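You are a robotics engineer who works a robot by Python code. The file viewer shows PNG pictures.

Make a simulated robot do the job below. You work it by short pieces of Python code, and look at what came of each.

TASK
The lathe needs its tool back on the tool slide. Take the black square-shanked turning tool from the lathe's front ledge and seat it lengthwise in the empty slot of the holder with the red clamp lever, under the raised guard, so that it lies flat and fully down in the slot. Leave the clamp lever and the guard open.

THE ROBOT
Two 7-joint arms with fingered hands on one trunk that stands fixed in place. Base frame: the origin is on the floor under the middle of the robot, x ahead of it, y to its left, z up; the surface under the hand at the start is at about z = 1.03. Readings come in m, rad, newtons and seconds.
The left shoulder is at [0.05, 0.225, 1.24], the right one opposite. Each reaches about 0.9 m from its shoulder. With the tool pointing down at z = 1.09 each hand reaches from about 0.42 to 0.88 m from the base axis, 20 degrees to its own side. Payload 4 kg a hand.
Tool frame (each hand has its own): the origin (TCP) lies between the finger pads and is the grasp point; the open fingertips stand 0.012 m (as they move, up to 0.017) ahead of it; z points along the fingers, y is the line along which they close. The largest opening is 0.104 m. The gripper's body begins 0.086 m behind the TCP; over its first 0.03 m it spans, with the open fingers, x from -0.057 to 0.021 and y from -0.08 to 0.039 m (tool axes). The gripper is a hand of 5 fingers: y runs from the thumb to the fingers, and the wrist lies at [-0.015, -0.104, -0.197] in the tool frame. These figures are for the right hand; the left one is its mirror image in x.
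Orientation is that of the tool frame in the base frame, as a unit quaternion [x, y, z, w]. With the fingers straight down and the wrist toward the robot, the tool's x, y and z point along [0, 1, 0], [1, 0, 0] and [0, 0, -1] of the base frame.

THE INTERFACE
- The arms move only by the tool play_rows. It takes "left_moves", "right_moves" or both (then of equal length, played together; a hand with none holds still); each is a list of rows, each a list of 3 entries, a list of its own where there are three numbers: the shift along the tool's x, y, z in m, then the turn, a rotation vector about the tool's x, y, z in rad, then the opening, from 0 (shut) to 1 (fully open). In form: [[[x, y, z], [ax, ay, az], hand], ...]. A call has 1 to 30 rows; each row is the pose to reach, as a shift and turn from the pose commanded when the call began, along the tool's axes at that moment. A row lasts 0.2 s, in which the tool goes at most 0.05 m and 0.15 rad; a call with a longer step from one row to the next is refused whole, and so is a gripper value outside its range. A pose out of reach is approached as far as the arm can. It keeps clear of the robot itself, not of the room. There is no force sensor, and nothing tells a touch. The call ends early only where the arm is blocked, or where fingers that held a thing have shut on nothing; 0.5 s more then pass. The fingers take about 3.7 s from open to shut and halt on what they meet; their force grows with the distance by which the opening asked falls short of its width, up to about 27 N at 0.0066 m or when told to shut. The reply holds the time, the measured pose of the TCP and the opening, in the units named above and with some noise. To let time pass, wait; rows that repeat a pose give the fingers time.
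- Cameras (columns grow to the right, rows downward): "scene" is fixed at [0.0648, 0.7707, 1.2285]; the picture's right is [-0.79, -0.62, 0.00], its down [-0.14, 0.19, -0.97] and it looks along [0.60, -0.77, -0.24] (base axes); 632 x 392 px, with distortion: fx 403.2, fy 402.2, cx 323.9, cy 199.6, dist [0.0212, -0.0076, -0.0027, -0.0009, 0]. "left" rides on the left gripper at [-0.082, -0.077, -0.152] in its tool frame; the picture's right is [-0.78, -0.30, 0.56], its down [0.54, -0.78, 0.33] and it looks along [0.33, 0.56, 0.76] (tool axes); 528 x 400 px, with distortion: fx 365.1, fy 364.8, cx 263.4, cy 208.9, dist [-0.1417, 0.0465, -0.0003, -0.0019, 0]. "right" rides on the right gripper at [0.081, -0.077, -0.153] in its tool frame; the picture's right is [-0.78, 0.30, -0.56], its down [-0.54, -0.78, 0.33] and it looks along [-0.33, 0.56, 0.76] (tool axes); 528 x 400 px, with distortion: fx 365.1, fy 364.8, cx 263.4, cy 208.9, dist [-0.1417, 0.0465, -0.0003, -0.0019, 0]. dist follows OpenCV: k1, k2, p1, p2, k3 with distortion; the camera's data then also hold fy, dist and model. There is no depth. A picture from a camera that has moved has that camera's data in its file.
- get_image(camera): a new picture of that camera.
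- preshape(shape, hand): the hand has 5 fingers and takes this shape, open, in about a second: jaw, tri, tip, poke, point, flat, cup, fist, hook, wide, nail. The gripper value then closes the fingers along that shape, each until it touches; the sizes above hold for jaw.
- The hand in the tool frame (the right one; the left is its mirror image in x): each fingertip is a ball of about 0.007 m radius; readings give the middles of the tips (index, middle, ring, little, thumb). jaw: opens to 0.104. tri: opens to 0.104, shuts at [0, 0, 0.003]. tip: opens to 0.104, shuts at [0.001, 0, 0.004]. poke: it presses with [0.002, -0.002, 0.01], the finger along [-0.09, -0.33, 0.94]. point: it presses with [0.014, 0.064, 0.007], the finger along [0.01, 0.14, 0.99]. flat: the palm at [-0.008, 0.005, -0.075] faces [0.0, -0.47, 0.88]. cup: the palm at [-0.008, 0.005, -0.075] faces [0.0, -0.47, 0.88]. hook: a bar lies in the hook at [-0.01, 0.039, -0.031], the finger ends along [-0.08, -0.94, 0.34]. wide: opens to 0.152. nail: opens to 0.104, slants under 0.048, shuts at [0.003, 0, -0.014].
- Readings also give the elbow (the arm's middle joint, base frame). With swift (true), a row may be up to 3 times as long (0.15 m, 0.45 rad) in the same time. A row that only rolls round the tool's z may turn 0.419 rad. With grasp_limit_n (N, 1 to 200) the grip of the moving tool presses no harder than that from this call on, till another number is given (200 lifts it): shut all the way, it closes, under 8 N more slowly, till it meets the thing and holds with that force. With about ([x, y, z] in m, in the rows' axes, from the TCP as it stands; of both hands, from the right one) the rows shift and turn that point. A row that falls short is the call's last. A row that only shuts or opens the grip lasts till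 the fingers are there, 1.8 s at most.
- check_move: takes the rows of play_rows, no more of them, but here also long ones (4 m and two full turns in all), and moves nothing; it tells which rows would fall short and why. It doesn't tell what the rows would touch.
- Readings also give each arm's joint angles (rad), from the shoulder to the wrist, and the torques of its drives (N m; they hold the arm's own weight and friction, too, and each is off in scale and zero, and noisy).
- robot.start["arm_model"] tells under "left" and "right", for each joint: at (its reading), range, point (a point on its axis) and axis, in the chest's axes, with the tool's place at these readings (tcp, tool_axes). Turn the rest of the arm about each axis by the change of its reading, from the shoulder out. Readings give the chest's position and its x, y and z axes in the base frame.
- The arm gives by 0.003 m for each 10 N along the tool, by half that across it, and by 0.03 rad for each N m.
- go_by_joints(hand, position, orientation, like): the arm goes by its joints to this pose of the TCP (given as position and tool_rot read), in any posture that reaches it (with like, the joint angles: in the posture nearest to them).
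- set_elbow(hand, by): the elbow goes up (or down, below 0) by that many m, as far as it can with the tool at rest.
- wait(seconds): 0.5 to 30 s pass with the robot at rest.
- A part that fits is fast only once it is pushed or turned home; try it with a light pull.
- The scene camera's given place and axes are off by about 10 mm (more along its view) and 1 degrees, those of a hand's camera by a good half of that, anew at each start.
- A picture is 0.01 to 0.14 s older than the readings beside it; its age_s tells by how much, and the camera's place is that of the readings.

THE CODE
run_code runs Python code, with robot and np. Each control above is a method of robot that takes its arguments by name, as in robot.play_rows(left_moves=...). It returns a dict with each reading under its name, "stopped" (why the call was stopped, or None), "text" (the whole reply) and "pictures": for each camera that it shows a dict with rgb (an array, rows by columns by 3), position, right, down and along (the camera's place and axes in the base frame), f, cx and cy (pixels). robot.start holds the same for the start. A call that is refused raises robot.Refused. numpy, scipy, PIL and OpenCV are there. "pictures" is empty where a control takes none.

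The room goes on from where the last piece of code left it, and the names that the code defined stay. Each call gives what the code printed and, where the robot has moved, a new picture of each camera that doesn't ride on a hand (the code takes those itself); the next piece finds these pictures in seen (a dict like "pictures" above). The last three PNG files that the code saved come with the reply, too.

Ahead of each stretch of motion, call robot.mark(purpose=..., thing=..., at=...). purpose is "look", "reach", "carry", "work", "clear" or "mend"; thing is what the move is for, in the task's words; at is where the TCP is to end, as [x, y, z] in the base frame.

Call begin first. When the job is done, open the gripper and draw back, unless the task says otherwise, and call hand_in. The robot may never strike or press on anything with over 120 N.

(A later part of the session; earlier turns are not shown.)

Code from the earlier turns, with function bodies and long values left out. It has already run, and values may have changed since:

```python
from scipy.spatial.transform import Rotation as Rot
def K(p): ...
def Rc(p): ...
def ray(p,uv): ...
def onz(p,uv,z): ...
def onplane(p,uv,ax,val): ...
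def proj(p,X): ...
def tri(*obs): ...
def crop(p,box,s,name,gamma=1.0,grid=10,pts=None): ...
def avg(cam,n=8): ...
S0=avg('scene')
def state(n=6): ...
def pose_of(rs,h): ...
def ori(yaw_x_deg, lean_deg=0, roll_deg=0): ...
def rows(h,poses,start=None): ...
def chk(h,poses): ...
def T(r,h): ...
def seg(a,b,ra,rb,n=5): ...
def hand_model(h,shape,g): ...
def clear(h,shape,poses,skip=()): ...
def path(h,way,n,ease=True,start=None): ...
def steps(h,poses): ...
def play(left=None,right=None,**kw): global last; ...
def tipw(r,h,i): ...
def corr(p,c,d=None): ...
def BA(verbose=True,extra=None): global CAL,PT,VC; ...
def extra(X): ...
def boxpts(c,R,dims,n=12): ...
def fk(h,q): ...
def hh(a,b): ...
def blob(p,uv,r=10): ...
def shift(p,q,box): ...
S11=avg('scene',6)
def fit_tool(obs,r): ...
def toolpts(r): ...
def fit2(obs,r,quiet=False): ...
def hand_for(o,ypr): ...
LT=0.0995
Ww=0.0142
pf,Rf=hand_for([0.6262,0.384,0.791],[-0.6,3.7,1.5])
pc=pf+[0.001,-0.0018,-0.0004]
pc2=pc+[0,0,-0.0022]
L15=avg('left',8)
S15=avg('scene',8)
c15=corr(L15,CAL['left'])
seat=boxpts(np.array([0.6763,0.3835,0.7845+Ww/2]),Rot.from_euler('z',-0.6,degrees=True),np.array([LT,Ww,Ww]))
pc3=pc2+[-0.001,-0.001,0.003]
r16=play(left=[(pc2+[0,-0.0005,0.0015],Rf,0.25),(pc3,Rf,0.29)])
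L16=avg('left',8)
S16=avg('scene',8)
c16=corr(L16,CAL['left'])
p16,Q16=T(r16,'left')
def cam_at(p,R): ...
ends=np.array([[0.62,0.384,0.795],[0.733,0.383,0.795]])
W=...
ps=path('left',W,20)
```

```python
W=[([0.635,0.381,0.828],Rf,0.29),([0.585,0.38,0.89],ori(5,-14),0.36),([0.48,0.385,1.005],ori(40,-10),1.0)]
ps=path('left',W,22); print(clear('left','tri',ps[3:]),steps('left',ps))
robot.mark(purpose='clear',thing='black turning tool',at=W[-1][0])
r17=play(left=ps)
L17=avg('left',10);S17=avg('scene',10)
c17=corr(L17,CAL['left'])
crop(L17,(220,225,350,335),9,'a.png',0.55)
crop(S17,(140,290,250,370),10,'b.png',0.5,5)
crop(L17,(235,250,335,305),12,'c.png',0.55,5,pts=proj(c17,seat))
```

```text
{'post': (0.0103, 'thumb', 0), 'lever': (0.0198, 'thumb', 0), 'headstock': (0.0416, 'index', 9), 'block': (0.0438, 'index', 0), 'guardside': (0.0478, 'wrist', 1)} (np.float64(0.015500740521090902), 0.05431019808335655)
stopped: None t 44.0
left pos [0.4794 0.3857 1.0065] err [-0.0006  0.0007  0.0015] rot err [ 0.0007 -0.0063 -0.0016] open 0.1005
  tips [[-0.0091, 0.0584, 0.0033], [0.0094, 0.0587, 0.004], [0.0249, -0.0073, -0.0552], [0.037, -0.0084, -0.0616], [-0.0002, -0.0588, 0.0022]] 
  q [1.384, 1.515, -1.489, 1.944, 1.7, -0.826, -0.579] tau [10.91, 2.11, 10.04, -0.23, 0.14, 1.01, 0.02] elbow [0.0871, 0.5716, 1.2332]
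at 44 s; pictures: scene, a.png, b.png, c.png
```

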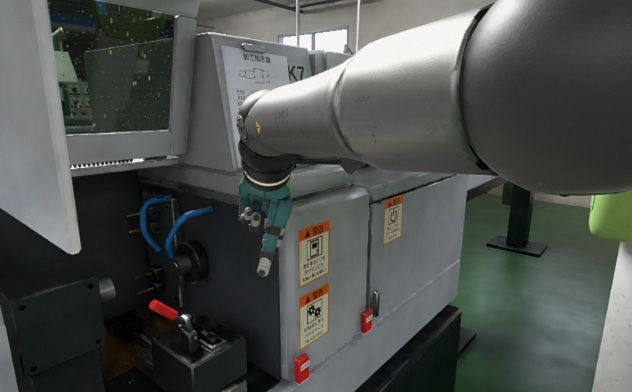

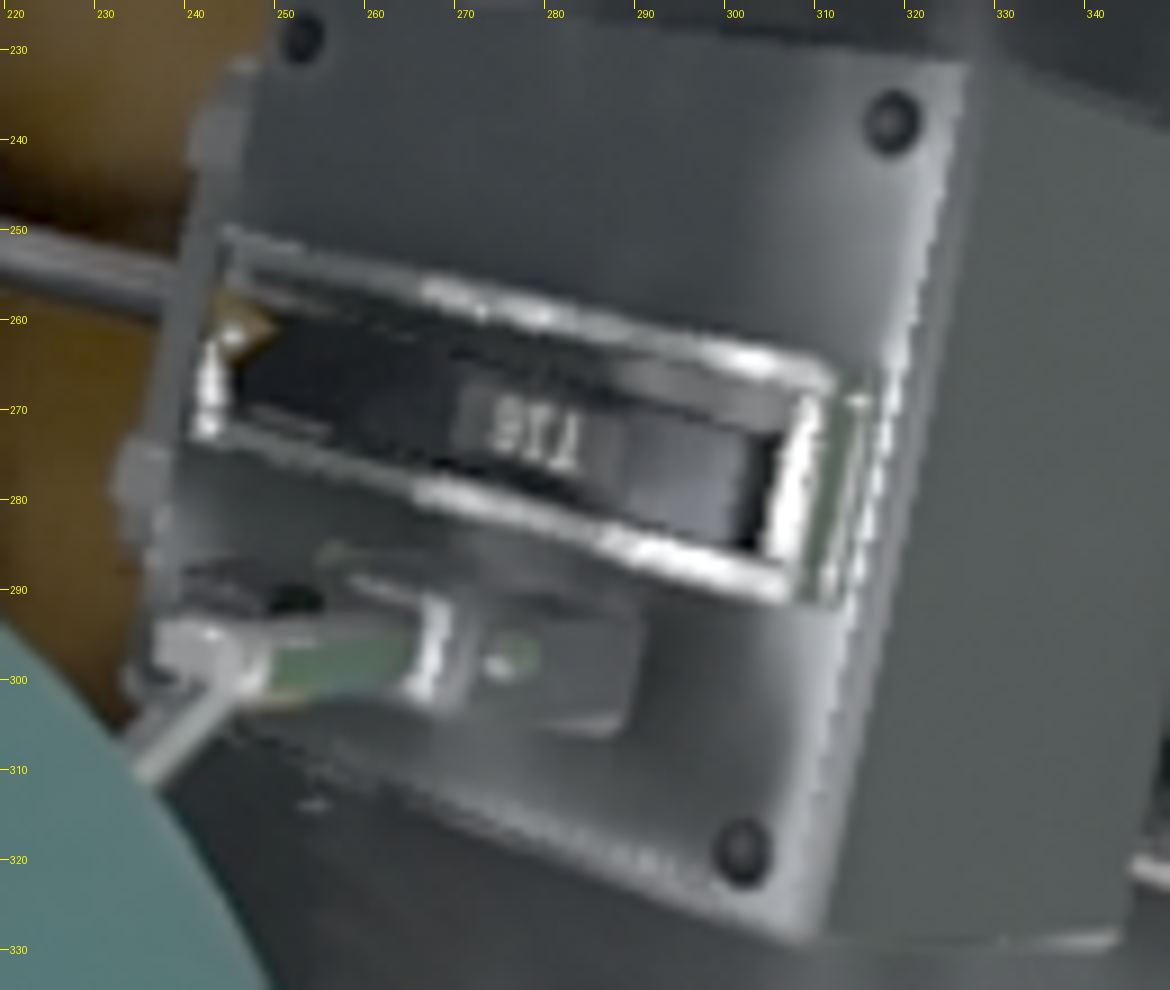

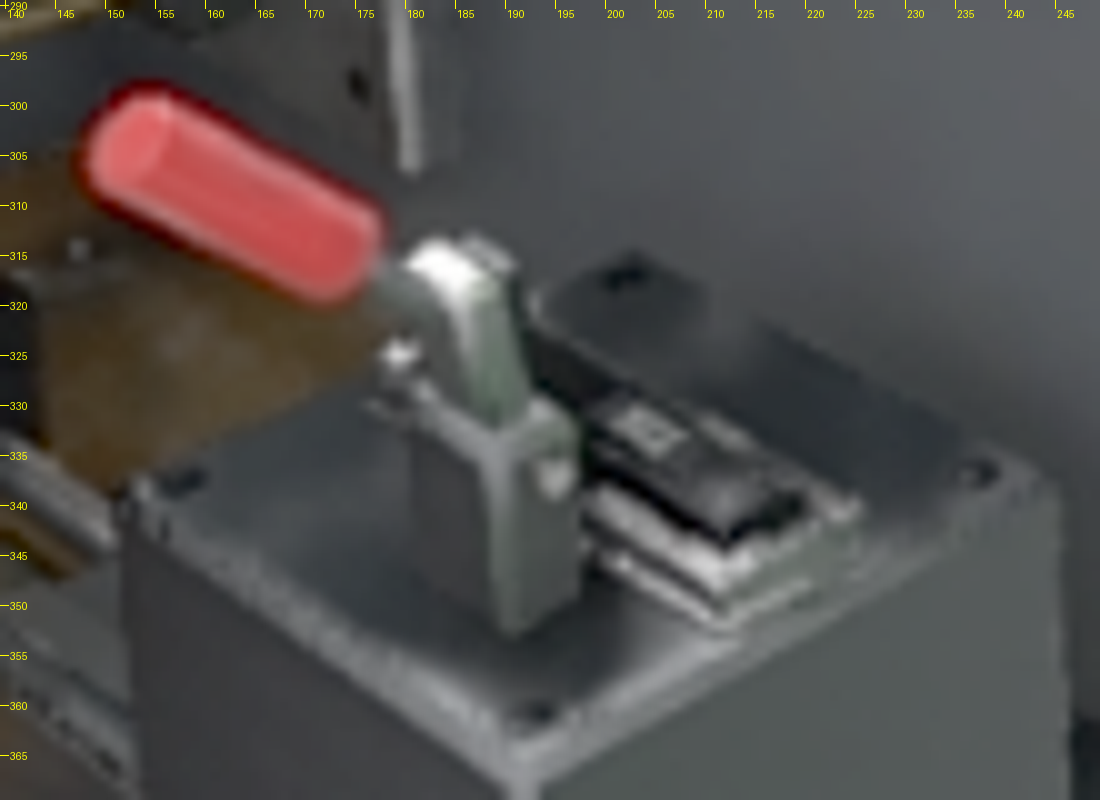

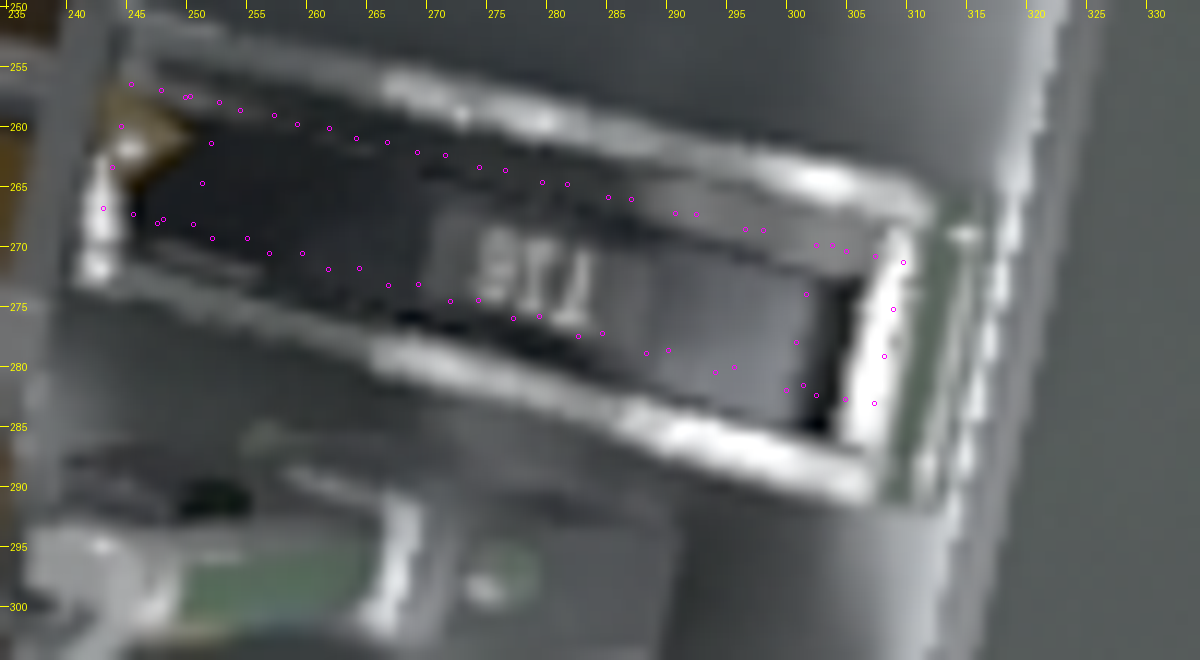

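```python
print('reg',proj(c17,np.array([PT['hnl'],PT['hnr']])),[(302,319.3),(318.7,238)])
off=(proj(c17,np.array([PT['hnl'],PT['hnr']]))-[(302,319.3),(318.7,238)]).mean(0)
print('label',tri((c17,np.array((279,272.7))+off),(VC['S'],(204.3,332.5)),(c16,(257,309.5))))
bk,e=tri((c17,np.array((300.5,285))+off),(VC['S'],(212.3,341.3)),(c16,(309,289.5)));print('back top corner',bk,e)
print('screw height if 94-96 mm from the back end',[onplane(c17,np.array((245.3,261.7))+off,0,bk[0]+d)-[0,0,0.0172] for d in(.094,.096)])
for n,b,q in [('lever',(146,296,178,322),S17),('guard',(30,200,90,262),S17),('micrometer',(284,153,310,168),S16),('rag',(392,155,440,172),S11),('estop',(333,123,360,149),S11)]: print(n,shift(S0,q,b))
```

```text
reg [[301.7284 319.4045]
 [318.4862 238.6208]] [(302, 319.3), (318.7, 238)]
label (array([0.6577, 0.3863, 0.8024]), [0.00048458857462760596, 0.0005925281473885626, 0.0008721987225422791])
back top corner [0.6233 0.3945 0.8015] [7.967693411137157e-05, 6.711939159870017e-05, 0.00013543646654626937]
screw height if 94-96 mm from the back end [array([0.7173, 0.3829, 0.7882]), array([0.7193, 0.383 , 0.7863])]
lever (array([0., 0.]), 0.9996362924575806)
guard (array([0., 0.]), 0.998798668384552)
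micrometer (array([0., 0.]), 0.9953175187110901)
rag (array([0., 0.]), 0.9904643297195435)
estop (array([ 0. , -0.2]), 0.959832489490509)
at 44 s; pictures: none, as the robot has not moved
```

Request:
hand_in()

```text
Handed in.
```

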